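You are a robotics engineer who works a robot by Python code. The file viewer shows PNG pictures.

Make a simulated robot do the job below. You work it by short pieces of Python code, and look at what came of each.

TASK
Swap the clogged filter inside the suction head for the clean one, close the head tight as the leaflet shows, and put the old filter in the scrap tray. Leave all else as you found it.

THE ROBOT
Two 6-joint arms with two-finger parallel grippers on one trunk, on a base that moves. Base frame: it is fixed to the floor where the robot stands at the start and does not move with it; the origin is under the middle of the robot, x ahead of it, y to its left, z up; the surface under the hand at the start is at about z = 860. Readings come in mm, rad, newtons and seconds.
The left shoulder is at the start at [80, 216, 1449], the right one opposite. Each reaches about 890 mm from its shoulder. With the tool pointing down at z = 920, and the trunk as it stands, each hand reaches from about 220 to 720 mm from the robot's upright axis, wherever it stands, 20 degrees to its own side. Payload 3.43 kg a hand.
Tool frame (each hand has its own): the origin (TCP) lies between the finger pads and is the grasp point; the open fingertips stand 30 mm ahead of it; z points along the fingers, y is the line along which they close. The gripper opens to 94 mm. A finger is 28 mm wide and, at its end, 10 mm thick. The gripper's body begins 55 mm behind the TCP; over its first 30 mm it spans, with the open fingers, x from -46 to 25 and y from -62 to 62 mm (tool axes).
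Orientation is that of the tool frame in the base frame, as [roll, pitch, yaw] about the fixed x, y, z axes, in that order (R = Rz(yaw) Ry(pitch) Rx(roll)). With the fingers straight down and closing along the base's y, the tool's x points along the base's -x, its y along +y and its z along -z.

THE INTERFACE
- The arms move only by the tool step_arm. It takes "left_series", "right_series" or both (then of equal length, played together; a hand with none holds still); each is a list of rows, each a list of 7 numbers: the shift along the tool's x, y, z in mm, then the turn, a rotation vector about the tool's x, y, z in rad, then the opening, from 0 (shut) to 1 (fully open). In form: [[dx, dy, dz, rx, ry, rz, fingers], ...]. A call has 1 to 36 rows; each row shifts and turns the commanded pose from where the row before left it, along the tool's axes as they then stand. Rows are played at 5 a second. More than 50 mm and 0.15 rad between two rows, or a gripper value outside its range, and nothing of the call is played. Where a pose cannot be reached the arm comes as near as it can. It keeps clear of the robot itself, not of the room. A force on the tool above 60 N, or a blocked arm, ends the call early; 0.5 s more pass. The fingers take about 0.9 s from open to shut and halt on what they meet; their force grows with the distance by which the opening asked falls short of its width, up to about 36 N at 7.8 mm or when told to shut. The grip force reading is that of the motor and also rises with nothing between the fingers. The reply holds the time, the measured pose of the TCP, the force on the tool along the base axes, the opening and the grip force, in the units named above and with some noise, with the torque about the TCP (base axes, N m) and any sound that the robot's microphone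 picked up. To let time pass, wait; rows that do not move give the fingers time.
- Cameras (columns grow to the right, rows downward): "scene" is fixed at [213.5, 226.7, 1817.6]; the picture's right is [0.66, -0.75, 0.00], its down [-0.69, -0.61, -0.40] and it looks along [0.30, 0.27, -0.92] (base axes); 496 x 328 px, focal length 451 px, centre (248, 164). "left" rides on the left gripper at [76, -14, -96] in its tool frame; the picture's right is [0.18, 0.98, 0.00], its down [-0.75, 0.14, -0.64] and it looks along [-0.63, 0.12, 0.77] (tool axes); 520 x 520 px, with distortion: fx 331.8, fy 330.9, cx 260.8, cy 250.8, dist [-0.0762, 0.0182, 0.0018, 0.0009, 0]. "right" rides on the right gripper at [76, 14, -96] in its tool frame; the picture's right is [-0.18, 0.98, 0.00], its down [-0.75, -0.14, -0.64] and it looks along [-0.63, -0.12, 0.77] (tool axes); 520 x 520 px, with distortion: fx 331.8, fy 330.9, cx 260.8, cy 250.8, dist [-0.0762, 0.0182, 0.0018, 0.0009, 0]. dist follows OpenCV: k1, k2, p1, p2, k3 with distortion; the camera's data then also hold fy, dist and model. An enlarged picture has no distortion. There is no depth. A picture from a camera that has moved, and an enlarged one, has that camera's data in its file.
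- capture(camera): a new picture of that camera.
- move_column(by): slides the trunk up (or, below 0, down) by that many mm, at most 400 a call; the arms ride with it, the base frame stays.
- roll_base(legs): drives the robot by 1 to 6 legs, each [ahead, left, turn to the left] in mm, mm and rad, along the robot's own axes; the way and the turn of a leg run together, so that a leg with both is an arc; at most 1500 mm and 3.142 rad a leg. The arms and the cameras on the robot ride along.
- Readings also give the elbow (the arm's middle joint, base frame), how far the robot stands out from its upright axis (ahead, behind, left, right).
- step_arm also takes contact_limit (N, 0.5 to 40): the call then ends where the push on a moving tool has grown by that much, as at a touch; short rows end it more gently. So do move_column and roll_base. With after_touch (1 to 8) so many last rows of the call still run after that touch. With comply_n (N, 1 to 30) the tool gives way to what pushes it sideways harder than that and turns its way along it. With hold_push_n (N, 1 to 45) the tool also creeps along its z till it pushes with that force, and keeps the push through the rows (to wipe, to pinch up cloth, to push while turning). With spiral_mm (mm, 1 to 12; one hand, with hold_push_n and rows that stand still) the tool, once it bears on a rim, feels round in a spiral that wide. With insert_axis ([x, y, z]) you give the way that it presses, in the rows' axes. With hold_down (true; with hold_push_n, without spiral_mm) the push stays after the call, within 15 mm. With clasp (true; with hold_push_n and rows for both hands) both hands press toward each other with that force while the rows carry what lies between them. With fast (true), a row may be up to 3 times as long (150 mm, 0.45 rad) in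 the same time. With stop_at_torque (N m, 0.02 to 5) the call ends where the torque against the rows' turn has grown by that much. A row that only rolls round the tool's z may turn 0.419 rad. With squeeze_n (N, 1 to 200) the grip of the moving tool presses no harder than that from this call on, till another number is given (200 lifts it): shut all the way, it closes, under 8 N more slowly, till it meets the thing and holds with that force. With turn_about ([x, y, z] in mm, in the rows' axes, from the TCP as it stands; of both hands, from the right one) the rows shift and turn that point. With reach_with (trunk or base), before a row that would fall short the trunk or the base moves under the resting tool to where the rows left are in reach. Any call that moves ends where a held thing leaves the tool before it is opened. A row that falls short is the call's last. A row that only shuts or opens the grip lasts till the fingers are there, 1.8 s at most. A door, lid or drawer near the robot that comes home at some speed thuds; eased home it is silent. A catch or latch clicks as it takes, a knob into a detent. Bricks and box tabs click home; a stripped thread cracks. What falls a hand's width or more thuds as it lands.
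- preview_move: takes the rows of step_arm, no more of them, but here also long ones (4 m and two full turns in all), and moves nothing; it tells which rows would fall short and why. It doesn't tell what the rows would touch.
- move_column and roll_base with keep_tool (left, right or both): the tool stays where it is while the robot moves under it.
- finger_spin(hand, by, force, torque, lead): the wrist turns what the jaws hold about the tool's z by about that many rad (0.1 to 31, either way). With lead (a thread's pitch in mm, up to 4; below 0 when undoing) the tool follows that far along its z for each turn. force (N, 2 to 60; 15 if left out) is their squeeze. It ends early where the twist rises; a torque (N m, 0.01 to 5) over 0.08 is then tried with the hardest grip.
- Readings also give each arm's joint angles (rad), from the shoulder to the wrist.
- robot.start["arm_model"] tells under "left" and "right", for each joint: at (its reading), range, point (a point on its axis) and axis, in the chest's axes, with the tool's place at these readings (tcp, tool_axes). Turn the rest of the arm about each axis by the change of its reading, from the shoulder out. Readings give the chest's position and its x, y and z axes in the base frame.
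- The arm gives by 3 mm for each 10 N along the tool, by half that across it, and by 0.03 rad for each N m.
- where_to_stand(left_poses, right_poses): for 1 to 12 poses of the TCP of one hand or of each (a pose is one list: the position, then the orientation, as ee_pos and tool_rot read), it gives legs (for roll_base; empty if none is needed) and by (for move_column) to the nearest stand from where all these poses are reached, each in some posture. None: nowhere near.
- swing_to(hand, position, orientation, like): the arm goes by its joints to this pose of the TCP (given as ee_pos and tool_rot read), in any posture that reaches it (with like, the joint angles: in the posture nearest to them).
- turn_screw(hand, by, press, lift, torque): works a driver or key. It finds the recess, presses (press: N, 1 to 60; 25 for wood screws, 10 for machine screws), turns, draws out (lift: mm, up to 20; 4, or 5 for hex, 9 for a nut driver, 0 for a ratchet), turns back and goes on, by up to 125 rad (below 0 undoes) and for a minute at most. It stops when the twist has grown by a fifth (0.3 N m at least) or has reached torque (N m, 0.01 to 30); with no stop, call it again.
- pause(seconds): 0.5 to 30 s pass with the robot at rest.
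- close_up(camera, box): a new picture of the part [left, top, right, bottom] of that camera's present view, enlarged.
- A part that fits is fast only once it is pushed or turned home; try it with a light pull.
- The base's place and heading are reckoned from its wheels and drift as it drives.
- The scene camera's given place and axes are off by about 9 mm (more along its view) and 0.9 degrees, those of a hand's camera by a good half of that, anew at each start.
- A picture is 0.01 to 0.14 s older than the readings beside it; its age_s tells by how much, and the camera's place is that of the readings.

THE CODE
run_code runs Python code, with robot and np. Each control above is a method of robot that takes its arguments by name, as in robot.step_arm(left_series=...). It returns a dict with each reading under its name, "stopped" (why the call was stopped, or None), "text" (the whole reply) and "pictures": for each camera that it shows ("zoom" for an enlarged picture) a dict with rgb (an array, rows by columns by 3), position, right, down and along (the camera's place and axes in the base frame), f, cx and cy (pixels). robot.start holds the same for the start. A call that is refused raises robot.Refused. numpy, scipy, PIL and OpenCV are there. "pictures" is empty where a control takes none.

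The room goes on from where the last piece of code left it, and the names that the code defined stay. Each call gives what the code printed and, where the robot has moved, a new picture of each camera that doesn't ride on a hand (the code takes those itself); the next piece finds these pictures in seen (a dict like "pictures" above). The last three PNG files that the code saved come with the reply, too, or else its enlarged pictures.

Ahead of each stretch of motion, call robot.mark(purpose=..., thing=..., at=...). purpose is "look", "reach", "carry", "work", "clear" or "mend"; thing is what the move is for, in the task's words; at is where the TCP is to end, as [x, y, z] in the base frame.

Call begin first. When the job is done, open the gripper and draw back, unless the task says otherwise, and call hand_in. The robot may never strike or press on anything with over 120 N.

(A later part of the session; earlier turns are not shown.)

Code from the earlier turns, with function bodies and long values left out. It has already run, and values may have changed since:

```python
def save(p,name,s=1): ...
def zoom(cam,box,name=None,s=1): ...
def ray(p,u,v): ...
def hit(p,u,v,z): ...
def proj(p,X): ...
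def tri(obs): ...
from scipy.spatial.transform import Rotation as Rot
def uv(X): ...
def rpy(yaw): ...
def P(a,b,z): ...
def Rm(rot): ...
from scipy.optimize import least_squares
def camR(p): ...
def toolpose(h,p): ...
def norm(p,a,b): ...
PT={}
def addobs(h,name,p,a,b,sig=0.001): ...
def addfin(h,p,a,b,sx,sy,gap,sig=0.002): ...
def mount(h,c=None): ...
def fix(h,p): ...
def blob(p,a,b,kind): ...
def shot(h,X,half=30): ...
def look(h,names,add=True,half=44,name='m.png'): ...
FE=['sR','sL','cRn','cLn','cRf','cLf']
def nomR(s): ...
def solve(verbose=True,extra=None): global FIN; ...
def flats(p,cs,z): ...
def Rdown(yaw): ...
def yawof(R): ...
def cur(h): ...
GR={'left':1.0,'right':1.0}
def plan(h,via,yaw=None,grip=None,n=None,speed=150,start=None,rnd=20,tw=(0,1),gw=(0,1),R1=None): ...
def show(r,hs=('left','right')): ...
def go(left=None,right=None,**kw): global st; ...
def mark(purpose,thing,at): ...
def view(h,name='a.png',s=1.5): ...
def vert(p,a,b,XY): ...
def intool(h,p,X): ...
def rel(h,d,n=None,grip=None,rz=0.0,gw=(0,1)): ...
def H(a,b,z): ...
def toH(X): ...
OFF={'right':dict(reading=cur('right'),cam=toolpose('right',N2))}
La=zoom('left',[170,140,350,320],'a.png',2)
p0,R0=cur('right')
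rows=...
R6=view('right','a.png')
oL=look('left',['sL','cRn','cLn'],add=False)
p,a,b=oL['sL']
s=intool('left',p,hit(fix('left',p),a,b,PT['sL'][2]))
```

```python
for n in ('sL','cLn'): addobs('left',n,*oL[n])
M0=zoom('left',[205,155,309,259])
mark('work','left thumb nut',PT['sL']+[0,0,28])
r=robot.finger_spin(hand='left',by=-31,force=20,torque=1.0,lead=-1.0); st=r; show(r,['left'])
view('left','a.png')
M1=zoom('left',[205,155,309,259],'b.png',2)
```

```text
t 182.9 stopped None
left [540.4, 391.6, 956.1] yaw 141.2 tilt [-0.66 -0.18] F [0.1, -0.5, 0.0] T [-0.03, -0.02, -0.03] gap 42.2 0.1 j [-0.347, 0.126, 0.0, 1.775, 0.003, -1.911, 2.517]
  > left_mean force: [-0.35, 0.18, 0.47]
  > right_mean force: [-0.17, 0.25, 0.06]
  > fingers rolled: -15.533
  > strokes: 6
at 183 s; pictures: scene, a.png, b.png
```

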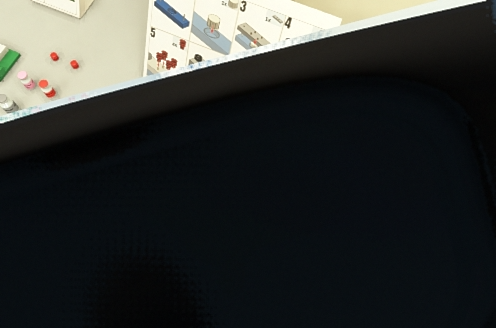

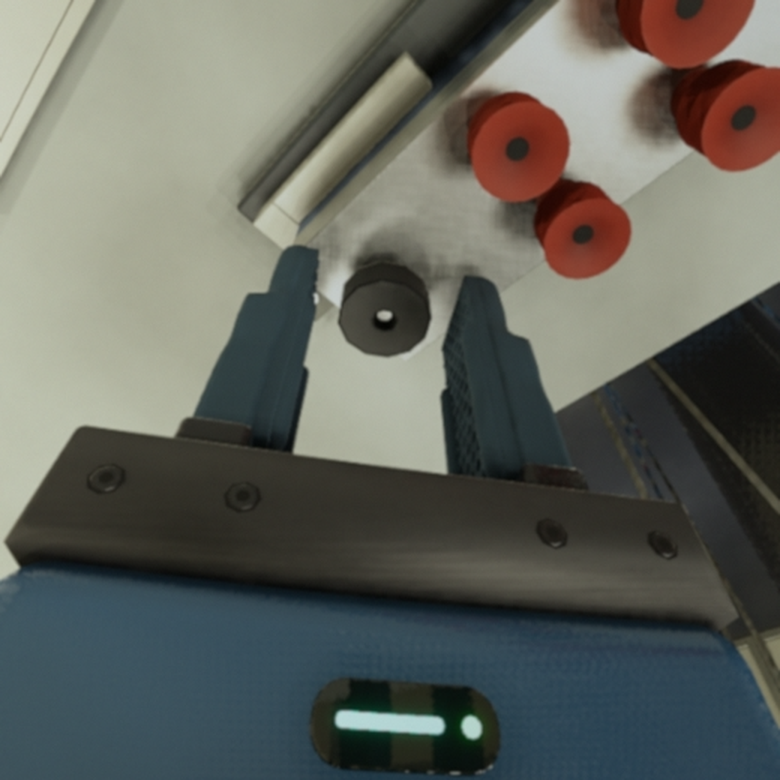

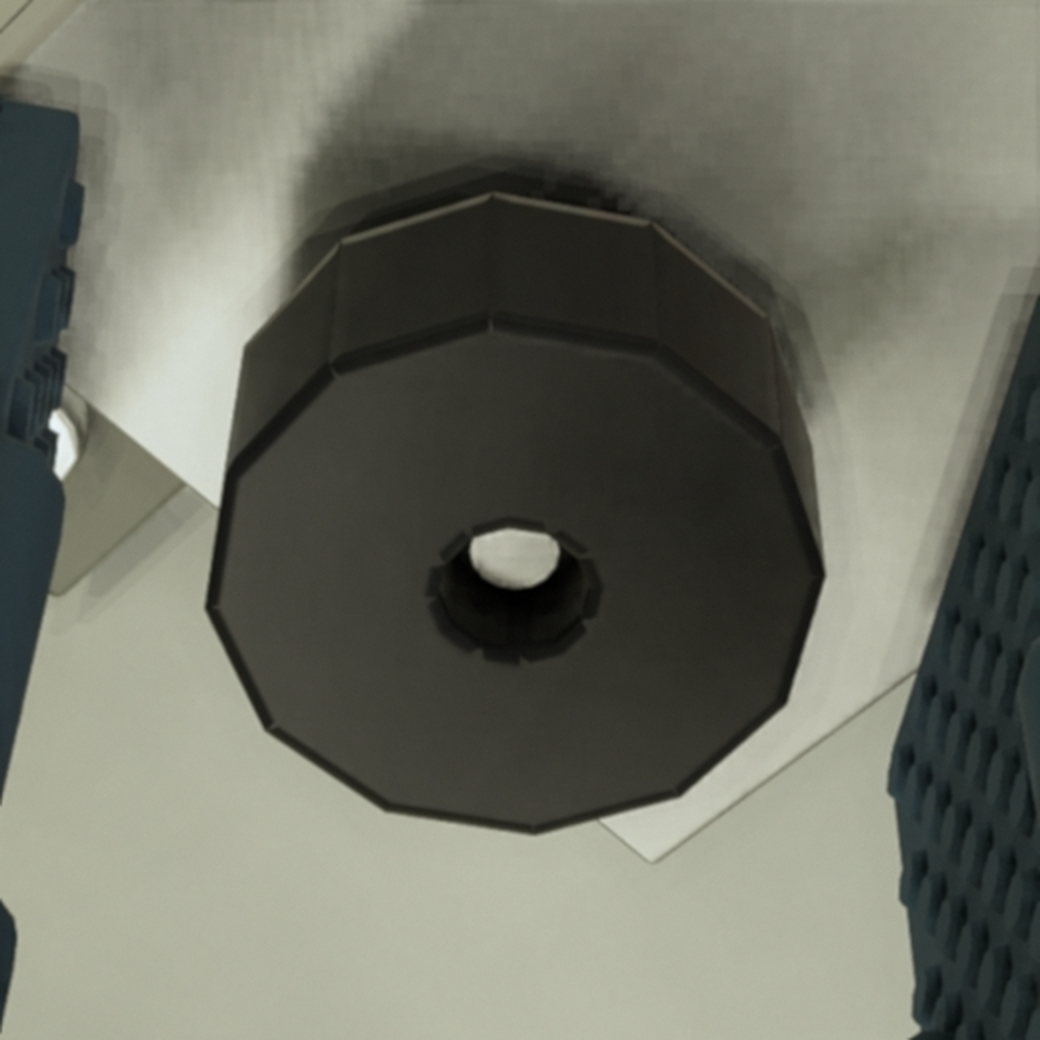

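```python
oL=look('left',['cRn','cLn','cLf'],add=True)
addobs('left','sL',M1,515/2,551/2,0.002)
PT['kLn']=hit(fix('left',M1),652/2,862/2,PT['kLf'][2]); addobs('left','kLn',M1,652/2,862/2,0.002)
dk=solve()
mark('work','left thumb nut',PT['sL']+[0,0,28])
r=robot.finger_spin(hand='left',by=-15,force=20,torque=1.0,lead=-1.0); st=r; show(r,['left'])
view('left','a.png')
M2=zoom('left',[205,155,309,259],'b.png',2)
```

```text
cRn px off 30.7 area 6773 hit-PT [ 1.37 -0.77  0.  ]
cLn px off 20.8 area 4808 hit-PT [ 1.46 -0.42  0.  ]
cLf px off 27.7 area 6586 hit-PT [ 1.61 -0.4   0.  ]
cost 41.0 n 92 fin [13.54  0.2  30.37] [0.12 0.18 0.89]
left [ 3.75  2.36 -5.13] [-0.14 -0.32 -0.4 ] sd [0.64 0.64 1.06] [0.26 0.21 0.12]
right [3.93 5.   0.25] [ 0.   -0.26 -0.14] sd [0.55 0.37 1.02] [0.18 0.14 0.11]
cLf [568.53 340.22 938.33] [0.31 0.28 1.  ]
cLn [540.76 332.31 938.34] [0.31 0.28 1.  ]
cRf [580.   300.01 938.34] [0.32 0.28 1.  ]
cRn [552.21 292.09 938.35] [0.31 0.29 1.  ]
kLf [561.1  414.53 915.74] [0.54 0.53 1.25]
kLn [508.36 399.22 915.73] [0.87 0.64 1.27]
kRf [612.84 233.04 915.72] [0.69 0.6  1.24]
kRn [559.97 218.   915.73] [0.48 0.63 1.23]
sL [539.09 390.82 931.99] [0.35 0.34 1.01]
sR [581.65 241.49 932.04] [0.37 0.39 1.01]
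studs 155.2806595381291
t 236.4 stopped it has come off its thread and is still held
left [539.3, 391.6, 963.1] yaw 141.0 tilt [-0.65 -0.26] F [0.5, 1.0, -0.7] T [0.01, -0.01, 0.0] gap 27.1 20.9 j [-0.349, 0.129, 0.0, 1.792, 0.003, -1.93, 2.515]
  > fingers rolled: -12.566
  > strokes: 5
  > stopped: it has come off its thread and is still held
at 236 s; pictures: scene, m.png, a.png, b.png
```

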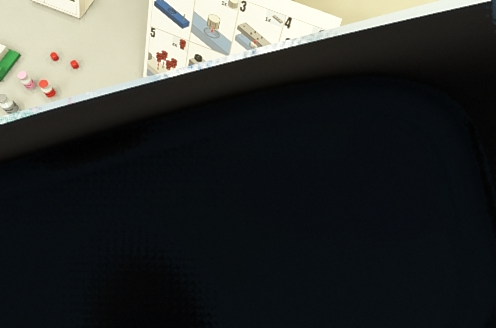

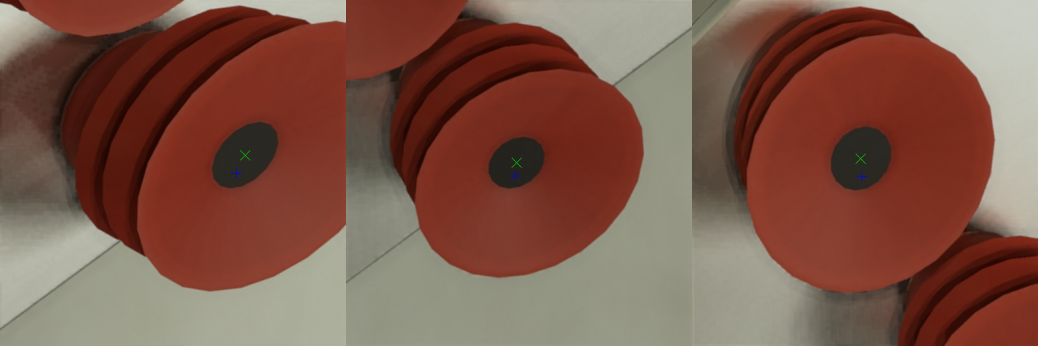

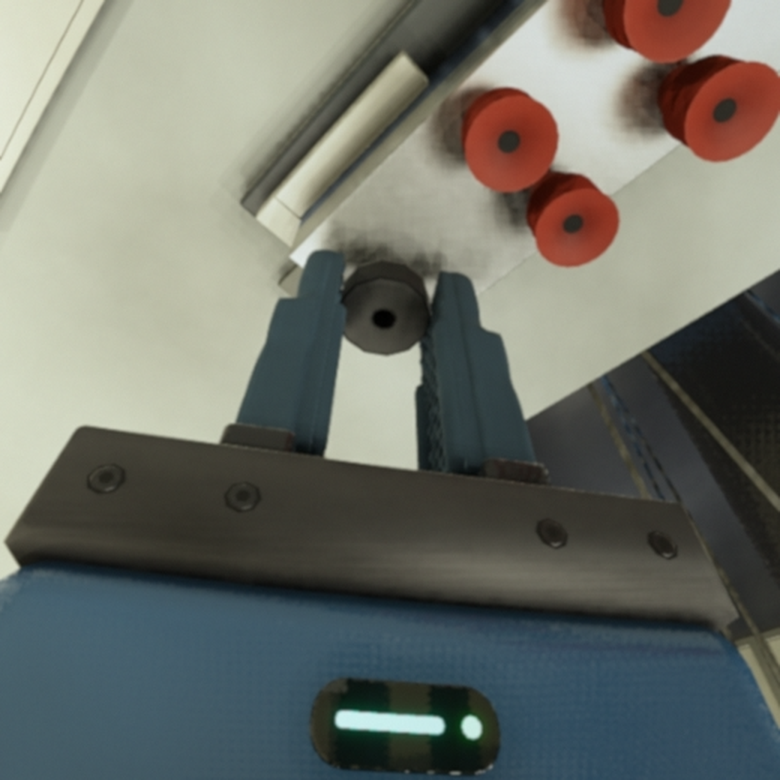

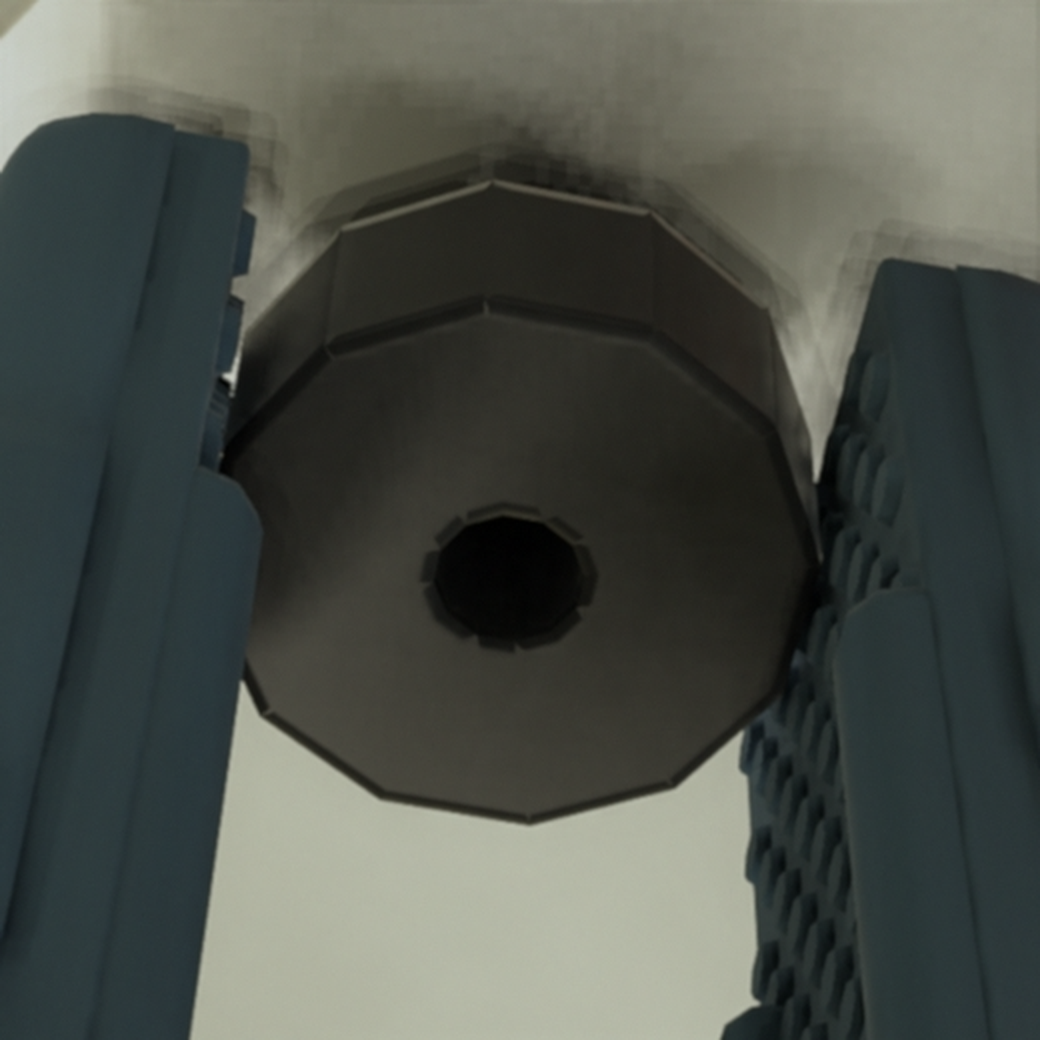

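```python
OFF['left']=dict(reading=cur('left'),cam=toolpose('left',M2))
GR['left']=0.0
p0,_=cur('left')
mark('carry','left thumb nut',H(-5,180,896))
r=go(left=plan('left',[p0+[0,0,17]],n=4),contact_limit=6,squeeze_n=20)
if r['stopped'] is None:
    L7=view('left','a.png')
    ll=plan('left',[H(-5,180,981),H(-5,180,904)],yaw=np.radians(125),n=11,rnd=40)
    t=robot.preview_move(left_series=ll)['text']; print(t)
    if 'every row' in t:
        r=go(left=ll)
        r=go(left=[[0,0,2.5,0,0,0,0]]*2+[[0,0,1.5,0,0,0,0]]*6,contact_limit=3)
        view('left','b.png')
```

```text
t 237.6 stopped None
left [540.9, 391.1, 980.8] yaw 141.0 tilt [-0.53 -0.2 ] F [-0.3, -0.5, -0.2] T [-0.01, -0.02, -0.01] gap 27.1 21.2 j [-0.351, 0.141, 0.0, 1.836, 0.003, -1.984, 2.517]
  > left joints allow a turn about the tool's z of: [5.411, -0.349]
every row is in reach
t 240.0 stopped None
left [504.2, 488.7, 904.2] yaw 125.2 tilt [-0.04  0.11] F [-0.4, 0.2, 0.1] T [0.0, -0.02, -0.01] gap 27.1 21.2 j [-0.087, 0.024, 0.0, 1.731, -0.002, -1.756, 1.977]
  > left joints allow a turn about the tool's z of: [4.887, -1.047]
t 241.6 stopped stopped in row 5 (left hand): the force on the tool changed by as much as was asked; the commanded pose now lies on the row's line, as far along as the tool got
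left [504.6, 488.4, 895.7] yaw 125.3 tilt [-0.04  0.11] F [0.4, 0.0, 1.8] T [0.03, -0.01, -0.03] gap 27.1 20.8 j [-0.087, 0.024, 0.0, 1.709, -0.002, -1.733, 1.977]
  > left joints allow a turn about the tool's z of: [4.887, -1.047]
  > stopped in row 5 (left hand): the force on the tool changed by as much as was asked; the commanded pose now lies on the row's line, as far along as the tool got
at 242 s; pictures: scene, a.png, b.png
```

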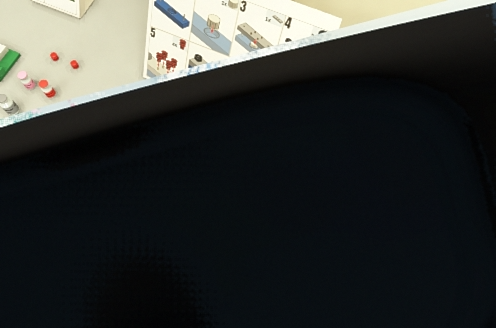

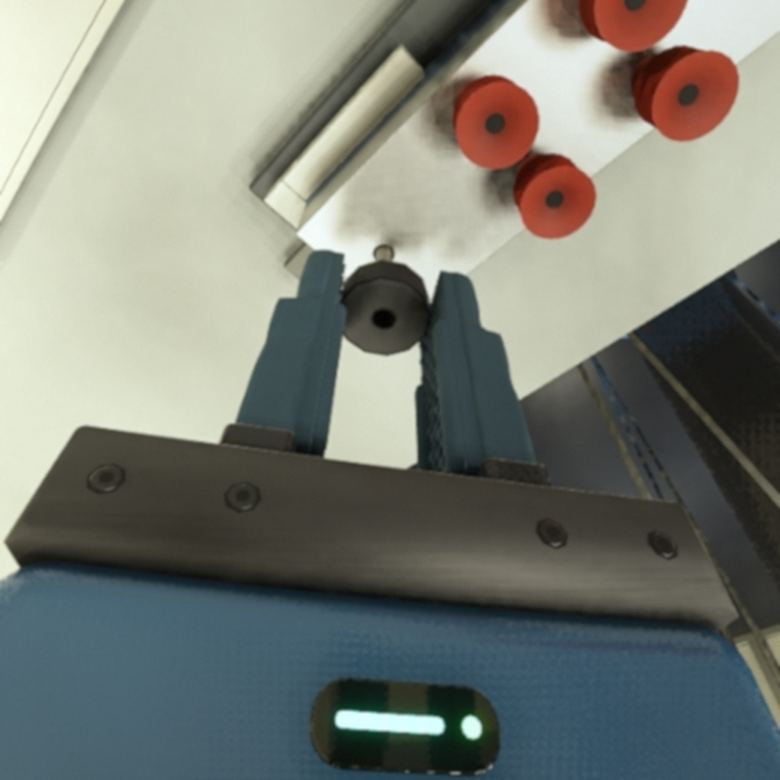

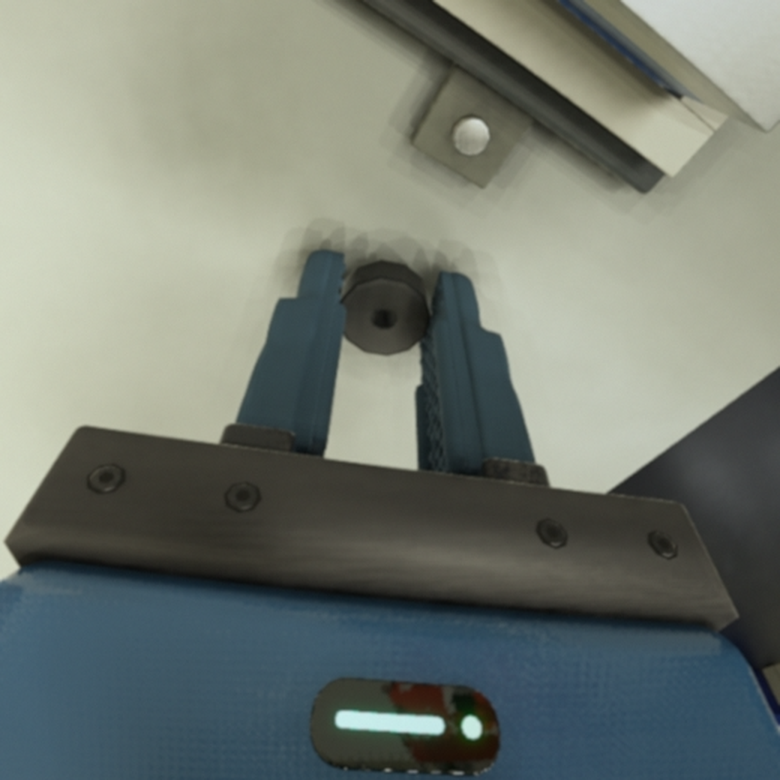

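```python
NL_place=dict(reading=cur('left'),cam=toolpose('left',robot.capture(camera='left')['pictures']['left']))
K=[PT[n] for n in ('kLn','kLf','kRf','kRn')]; HC=(np.mean(K,0)+(PT['sL']+PT['sR'])/2+np.mean([PT[n] for n in FE[2:]],0))/3*[1,1,0]
d=PT['sL']-PT['sR']; HA=np.arctan2(-d[0],d[1]); hu=np.array([np.cos(HA),np.sin(HA),0]); hv=np.array([-np.sin(HA),np.cos(HA),0])
print(HC,np.degrees(HA)); print({n:toH(PT[n]) for n in PT})
p0,R0=cur('left')
mark('clear','left thumb nut',p0+[0,0,60])
r=go(left=[[0,0,0,0,0,0,46/94]])
mark('reach','cover of the suction head',H(0,0,933))
rows=plan('left',[p0*[1,1,0]+[0,0,982],H(0,0,979)],yaw=HA+np.pi/2,grip=76/94,n=11,rnd=45,tw=(0.25,1),gw=(0.25,0.9))
t=robot.preview_move(left_series=rows)['text']; print(t)
if 'every row' in t:
    r=go(left=rows)
    view('left','a.png')
    oL=look('left',FE,add=False)
```

```text
[560.44 316.17   0.  ] 15.904753738487097
{'sR': array([ -0.07, -77.64, 932.04]), 'sL': array([ -0.07,  77.64, 931.99]), 'cRn': array([-14.51, -20.9 , 938.35]), 'cLn': array([-14.5 ,  20.92, 938.34]), 'cRf': array([ 14.38, -20.9 , 938.34]), 'cLf': array([ 14.38,  20.91, 938.33]), 'kRn': array([-27.35, -94.29, 915.73]), 'kRf': array([ 27.61, -94.31, 915.72]), 'kLf': array([ 27.59,  94.42, 915.74]), 'kLn': array([-27.33,  94.14, 915.73])}
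t 242.3 stopped None
left [504.8, 488.5, 895.2] yaw 125.3 tilt [-0.04  0.11] F [-0.3, -0.6, -0.8] T [-0.02, -0.05, 0.02] gap 46.0 0.0 j [-0.087, 0.024, 0.0, 1.707, -0.002, -1.731, 1.977]
  > left_mean force: [0.05, 0.28, 0.56]
  > right_mean force: [0.02, 0.05, -0.1]
  > left joints allow a turn about the tool's z of: [4.887, -1.047]
every row is in reach
t 245.0 stopped None
left [557.9, 315.2, 980.0] yaw 105.8 tilt [ 0.13 -0.14] F [-0.1, 0.1, 0.1] T [0.04, 0.03, 0.01] gap 75.9 0.1 j [-0.527, 0.213, 0.0, 1.74, 0.0, -1.948, 2.077]
  > left joints allow a turn about the tool's z of: [5.061, -0.873]
sL px off 54.4 area 391 hit-PT [ 3.63 -7.66  0.  ]
cRn px off 17.6 area 3428 hit-PT [1.21 0.7  0.  ]
cLn px off 15.3 area 2217 hit-PT [1.14 0.81 0.  ]
cRf px off 19.4 area 3570 hit-PT [1.32 0.78 0.  ]
cLf px off 16.5 area 2313 hit-PT [1.23 0.89 0.  ]
at 245 s; pictures: scene, a.png, m.png
```

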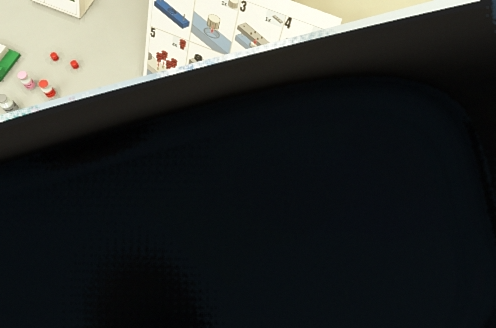

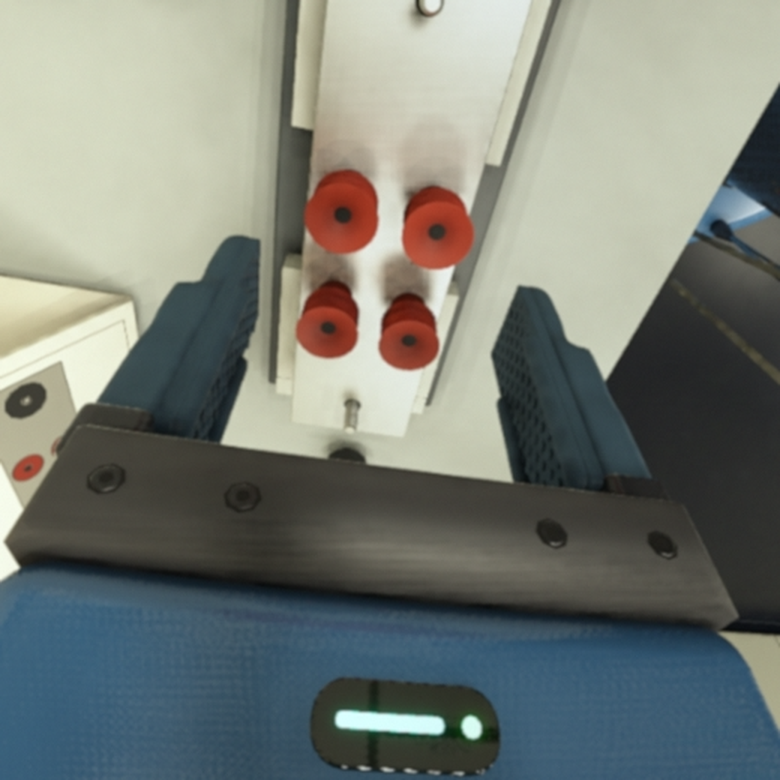

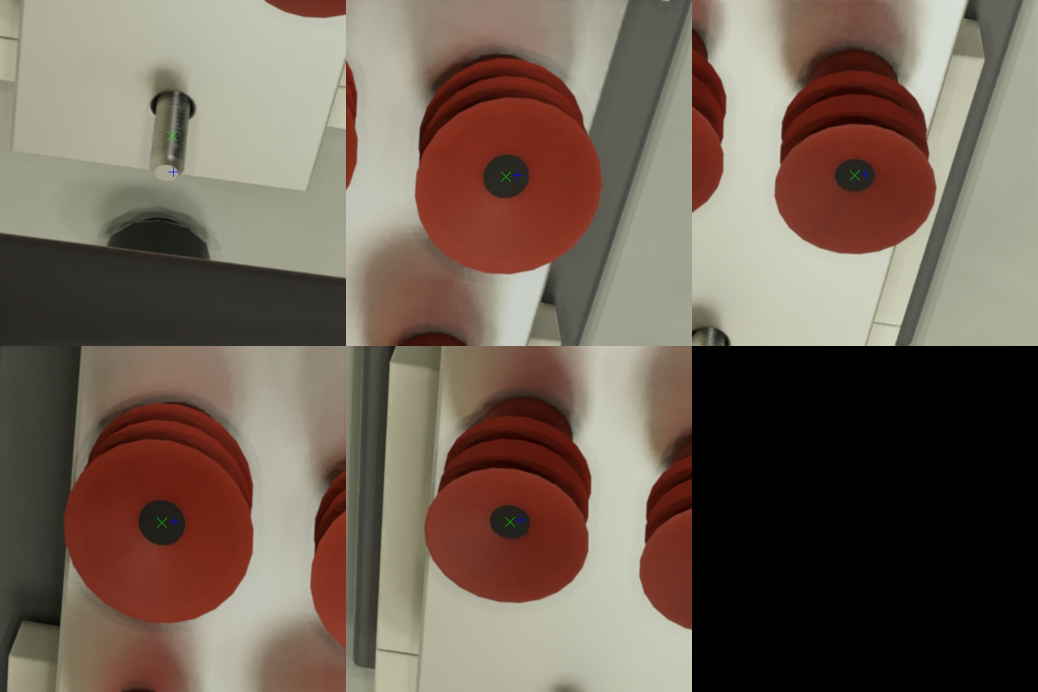

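```python
def pnp(h,ob,pts=None):
    pts=PT if pts is None else pts
    p=list(ob.values())[0][0]; pt,Rt=toolpose(h,p); pr,Rr=cur(h); t,Rc=mount(h)
    pm=(pt+pr)/2; Rmn=Rot.from_matrix([Rt,Rr]).mean().as_matrix()
    ns={n:norm(*ob[n]) for n in ob}
    def res(x):
        R=Rot.from_rotvec(x[3:]).as_matrix()@Rmn; r=[]
        for n in ob:
            c=Rc.T@(R.T@(pts[n]-pm-x[:3])-t); r+=list((c[:2]/c[2]-ns[n])/0.001)
        return r+list(x[:3]/1.2)+list(x[3:]/0.002)
    s=least_squares(res,np.zeros(6)); R=Rot.from_rotvec(s.x[3:]).as_matrix()@Rmn
    print('pnp',toH(pm+s.x[:3]),'yaw',round(np.degrees(yawof(R)),2),'tilt',np.degrees(R[:2,2]),'cost',round(2*s.cost,1),'| reading',toH(pr),'cam',toH(pt))
    return pm+s.x[:3],R
CU=FE[2:]
pp,RR=pnp('left',{n:oL[n] for n in CU})
for n in CU: addobs('left',n,*oL[n])
tgt=H(0,0,933)
rows=plan('left',[tgt+[0,0,25],tgt],yaw=HA+np.pi/2,grip=68/94,n=6,start=(pp,RR),gw=(0.3,1))
mark('reach','cover of the suction head',tgt)
r=go(left=rows)
view('left','a.png')
oL=look('left',CU,add=False)
pp,RR=pnp('left',oL)
```

```text
pnp [ -2.27  -0.79 980.86] yaw 105.78 tilt [ 0.2  -0.15] cost 0.4 | reading [ -2.71  -0.24 980.  ] cam [ -0.89  -0.66 981.44]
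t 246.8 stopped None
left [562.2, 318.3, 933.1] yaw 105.7 tilt [0.03 0.01] F [0.4, -0.6, -0.5] T [0.01, 0.0, 0.0] gap 67.7 0.0 j [-0.522, 0.194, 0.0, 1.611, 0.002, -1.803, 2.072]
  > left joints allow a turn about the tool's z of: [5.061, -0.873]
cRn px off 39.9 area 5479 hit-PT [1.85 1.4  0.  ]
cLn px off 32.7 area 3032 hit-PT [1.84 1.5  0.  ]
cRf px off 42.2 area 5957 hit-PT [1.98 1.47 0.  ]
cLf px off 34.1 area 3199 hit-PT [1.92 1.6  0.  ]
pnp [  0.4   -0.15 932.42] yaw 105.73 tilt [ 0.06 -0.07] cost 4.2 | reading [  2.28   1.57 933.1 ] cam [  2.68   0.41 932.84]
at 247 s; pictures: scene, a.png, m.png
```

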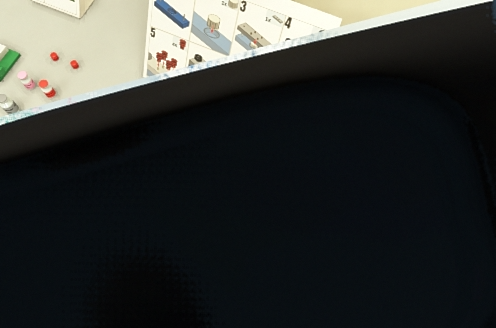

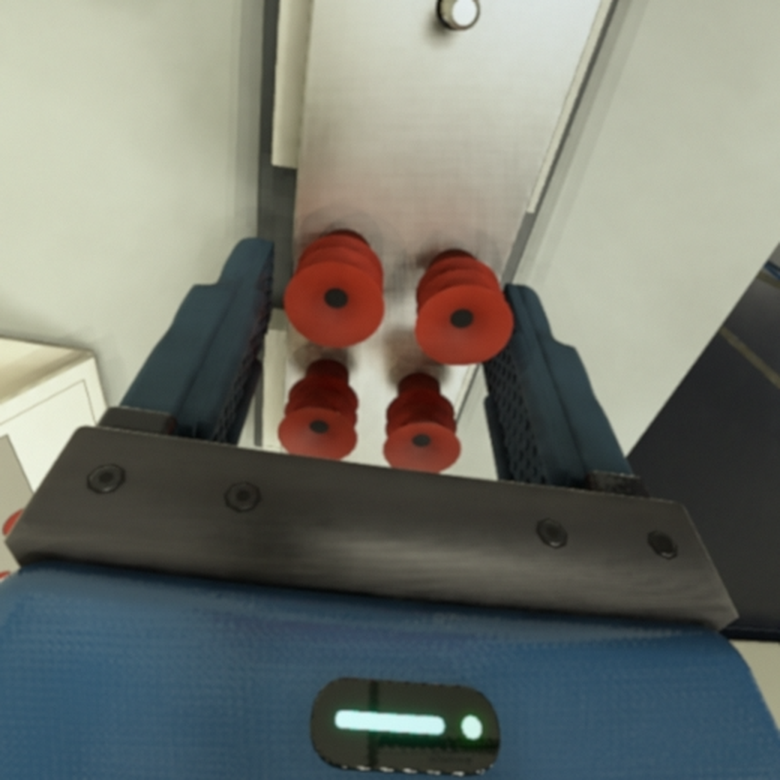

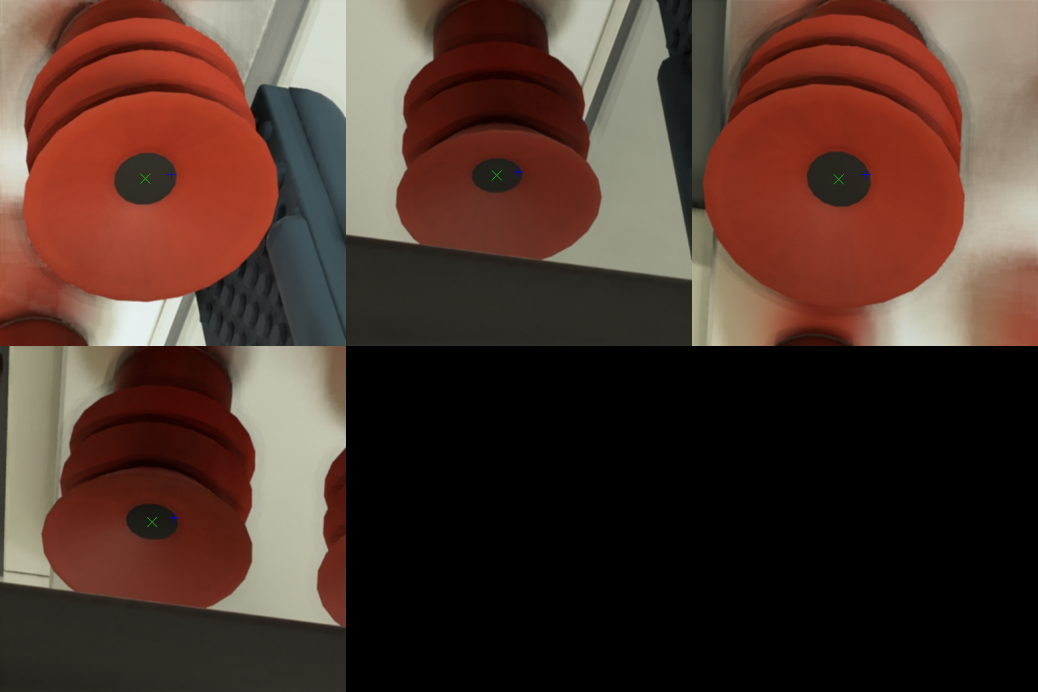

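```python
mark('reach','cover of the suction head',H(0,0,933))
r=go(left=[[0,0,0,0,0,0,0]],squeeze_n=200)
oC=look('left',CU,add=False); pp,RR=pnp('left',oC)
GRIPPOSE=dict(pnp=(pp,RR),reading=cur('left'),cam=toolpose('left',oC['cRn'][0]))
C0=zoom('left',[260,0,348,88],'a.png',1)
mark('carry','cover of the suction head',H(0,225,980))
liftrows=[[0,0,-d,0,0,0,0] for d in (2,3,5,5,5,5,5,5,5,4,3)]
r=go(left=liftrows,contact_limit=18)
view('left','b.png')
C1=zoom('left',[260,0,348,88],'c.png',1)
```

```text
t 248.5 stopped None
left [562.4, 318.5, 932.9] yaw 105.8 tilt [-0.09 -0.02] F [-0.6, -0.3, 0.4] T [-0.23, -0.1, -0.03] gap 55.9 35.8 j [-0.522, 0.195, 0.0, 1.607, 0.002, -1.805, 2.072]
  > left_mean force: [-0.41, -0.16, 0.05]
  > right_mean force: [0.08, 0.13, -0.03]
  > left joints allow a turn about the tool's z of: [5.061, -0.873]
cRn px off 20.0 area 5533 hit-PT [ 1.27 -0.09  0.  ]
cLn px off 17.9 area 3055 hit-PT [ 1.4  -0.04  0.  ]
cRf px off 24.4 area 6018 hit-PT [ 1.4  -0.09  0.  ]
cLf px off 20.6 area 3208 hit-PT [ 1.48 -0.    0.  ]
pnp [  0.01  -0.1  932.27] yaw 105.82 tilt [-0.01 -0.09] cost 3.4 | reading [  2.53   1.7  932.9 ] cam [  1.35  -0.78 932.55]
t 251.2 stopped None
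left [561.2, 317.7, 980.6] yaw 105.7 tilt [-0.09 -0.02] F [0.1, -0.1, -5.0] T [0.0, 0.01, 0.01] gap 55.9 35.8 j [-0.522, 0.22, 0.0, 1.73, 0.002, -1.951, 2.073]
  > left joints allow a turn about the tool's z of: [5.061, -0.873]
at 251 s; pictures: scene, a.png, b.png, c.png
```

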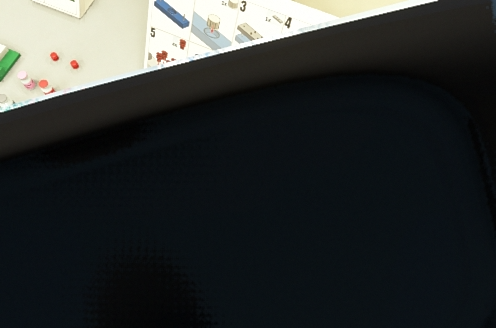

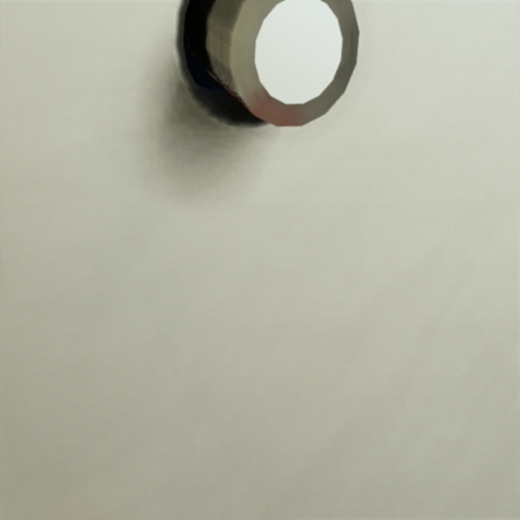

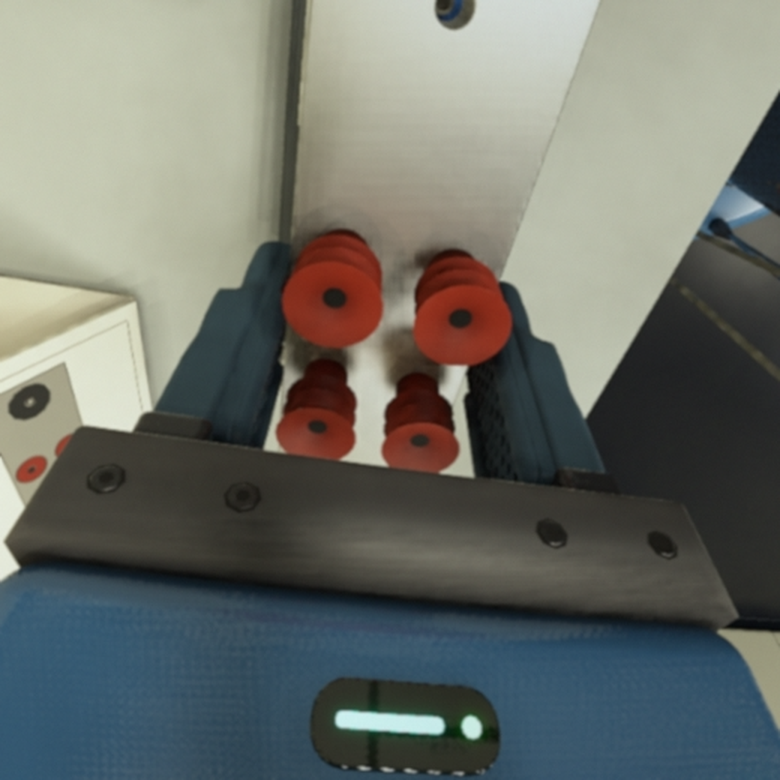

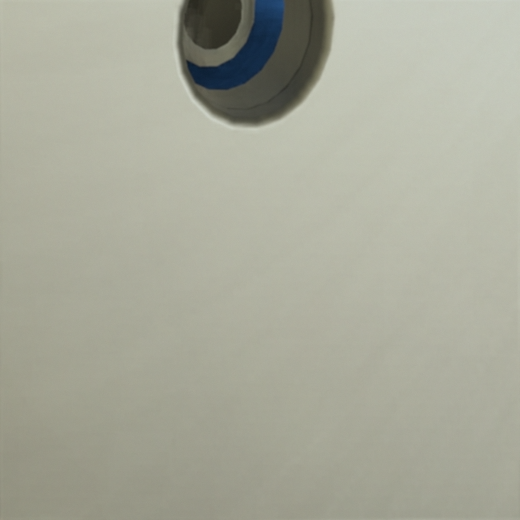

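```python
UP=dict(reading=cur('left'),cam=toolpose('left',C1),full=robot.capture(camera='left')['pictures']['left'],
        z1=zoom('left',[0,170,130,300]),z2=zoom('left',[150,0,280,130]),z3=zoom('left',[390,80,520,210]))
n=12
ll=plan('left',[cur('left')[0]+235*hv+10*hu],n=n)
rr=plan('right',[H(0,0,975)],yaw=HA+np.pi,grip=56/94,n=n)
t=robot.preview_move(left_series=ll,right_series=rr)['text']; print(t)
if 'every row' in t:
    mark('carry','cover of the suction head',H(10,235,980))
    r=go(left=ll,right=rr); LLaway=ll
    R7=view('right','a.png'); view('left','b.png')
```

```text
every row is in reach
t 254.7 stopped None
left [506.3, 546.6, 980.6] yaw 105.7 tilt [-0.09 -0.02] F [-0.2, 0.1, -4.3] T [0.03, 0.03, -0.02] gap 55.9 35.9 j [0.059, 0.112, 0.0, 1.873, 0.002, -1.986, 1.491]
right [558.2, 317.1, 976.9] yaw -164.1 tilt [ 0.35 -0.17] F [-0.5, 0.1, 0.1] T [-0.01, 0.02, -0.01] gap 56.6 0.0 j [-0.543, 0.22, 0.0, 1.714, -0.005, -1.932, -2.583]
  > left joints allow a turn about the tool's z of: [4.363, -1.396]
  > right joints allow a turn about the tool's z of: [5.585, -0.349]
at 255 s; pictures: scene, a.png, b.png
```

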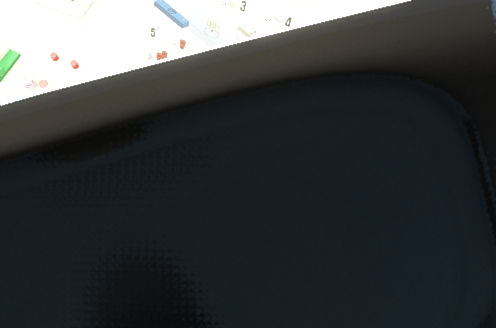

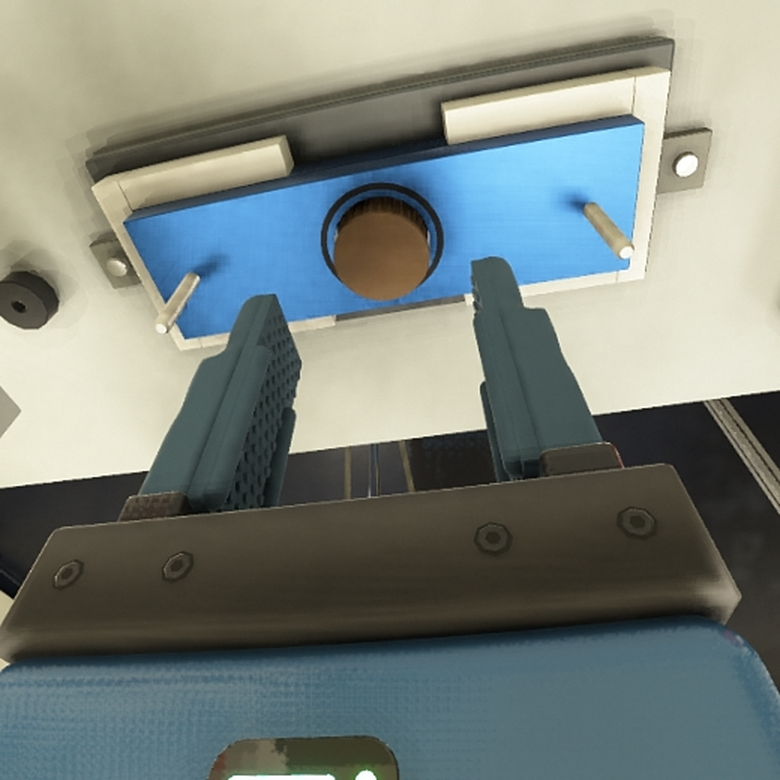

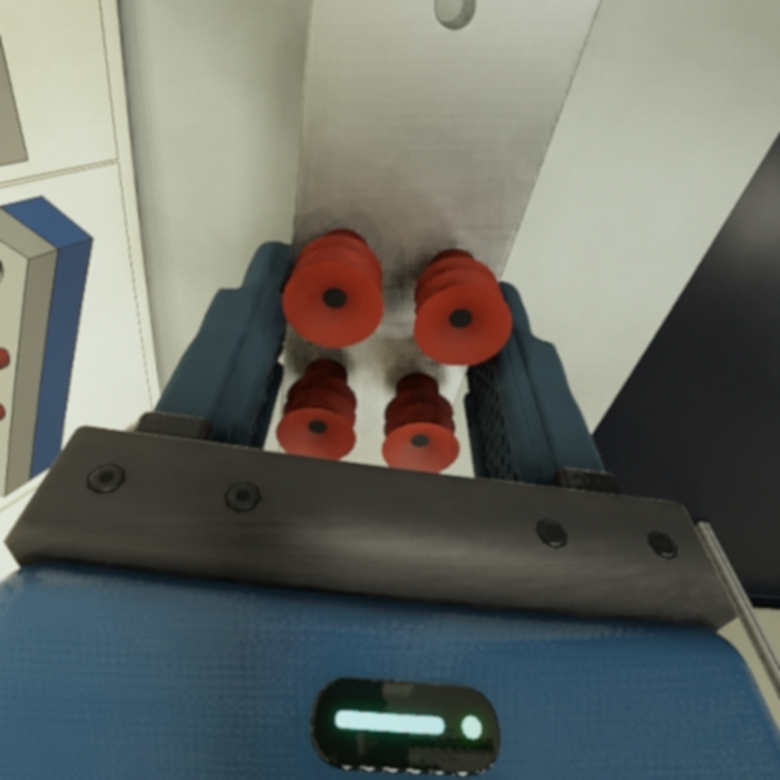

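```python
P0=zoom('right',[203,110,307,214],'a.png',2)
Sa=zoom('right',[70,130,174,234],'b.png',2)
Sb=zoom('right',[345,70,459,184],'c.png',2)
```

```text
at 255 s; pictures: a.png, b.png, c.png
```

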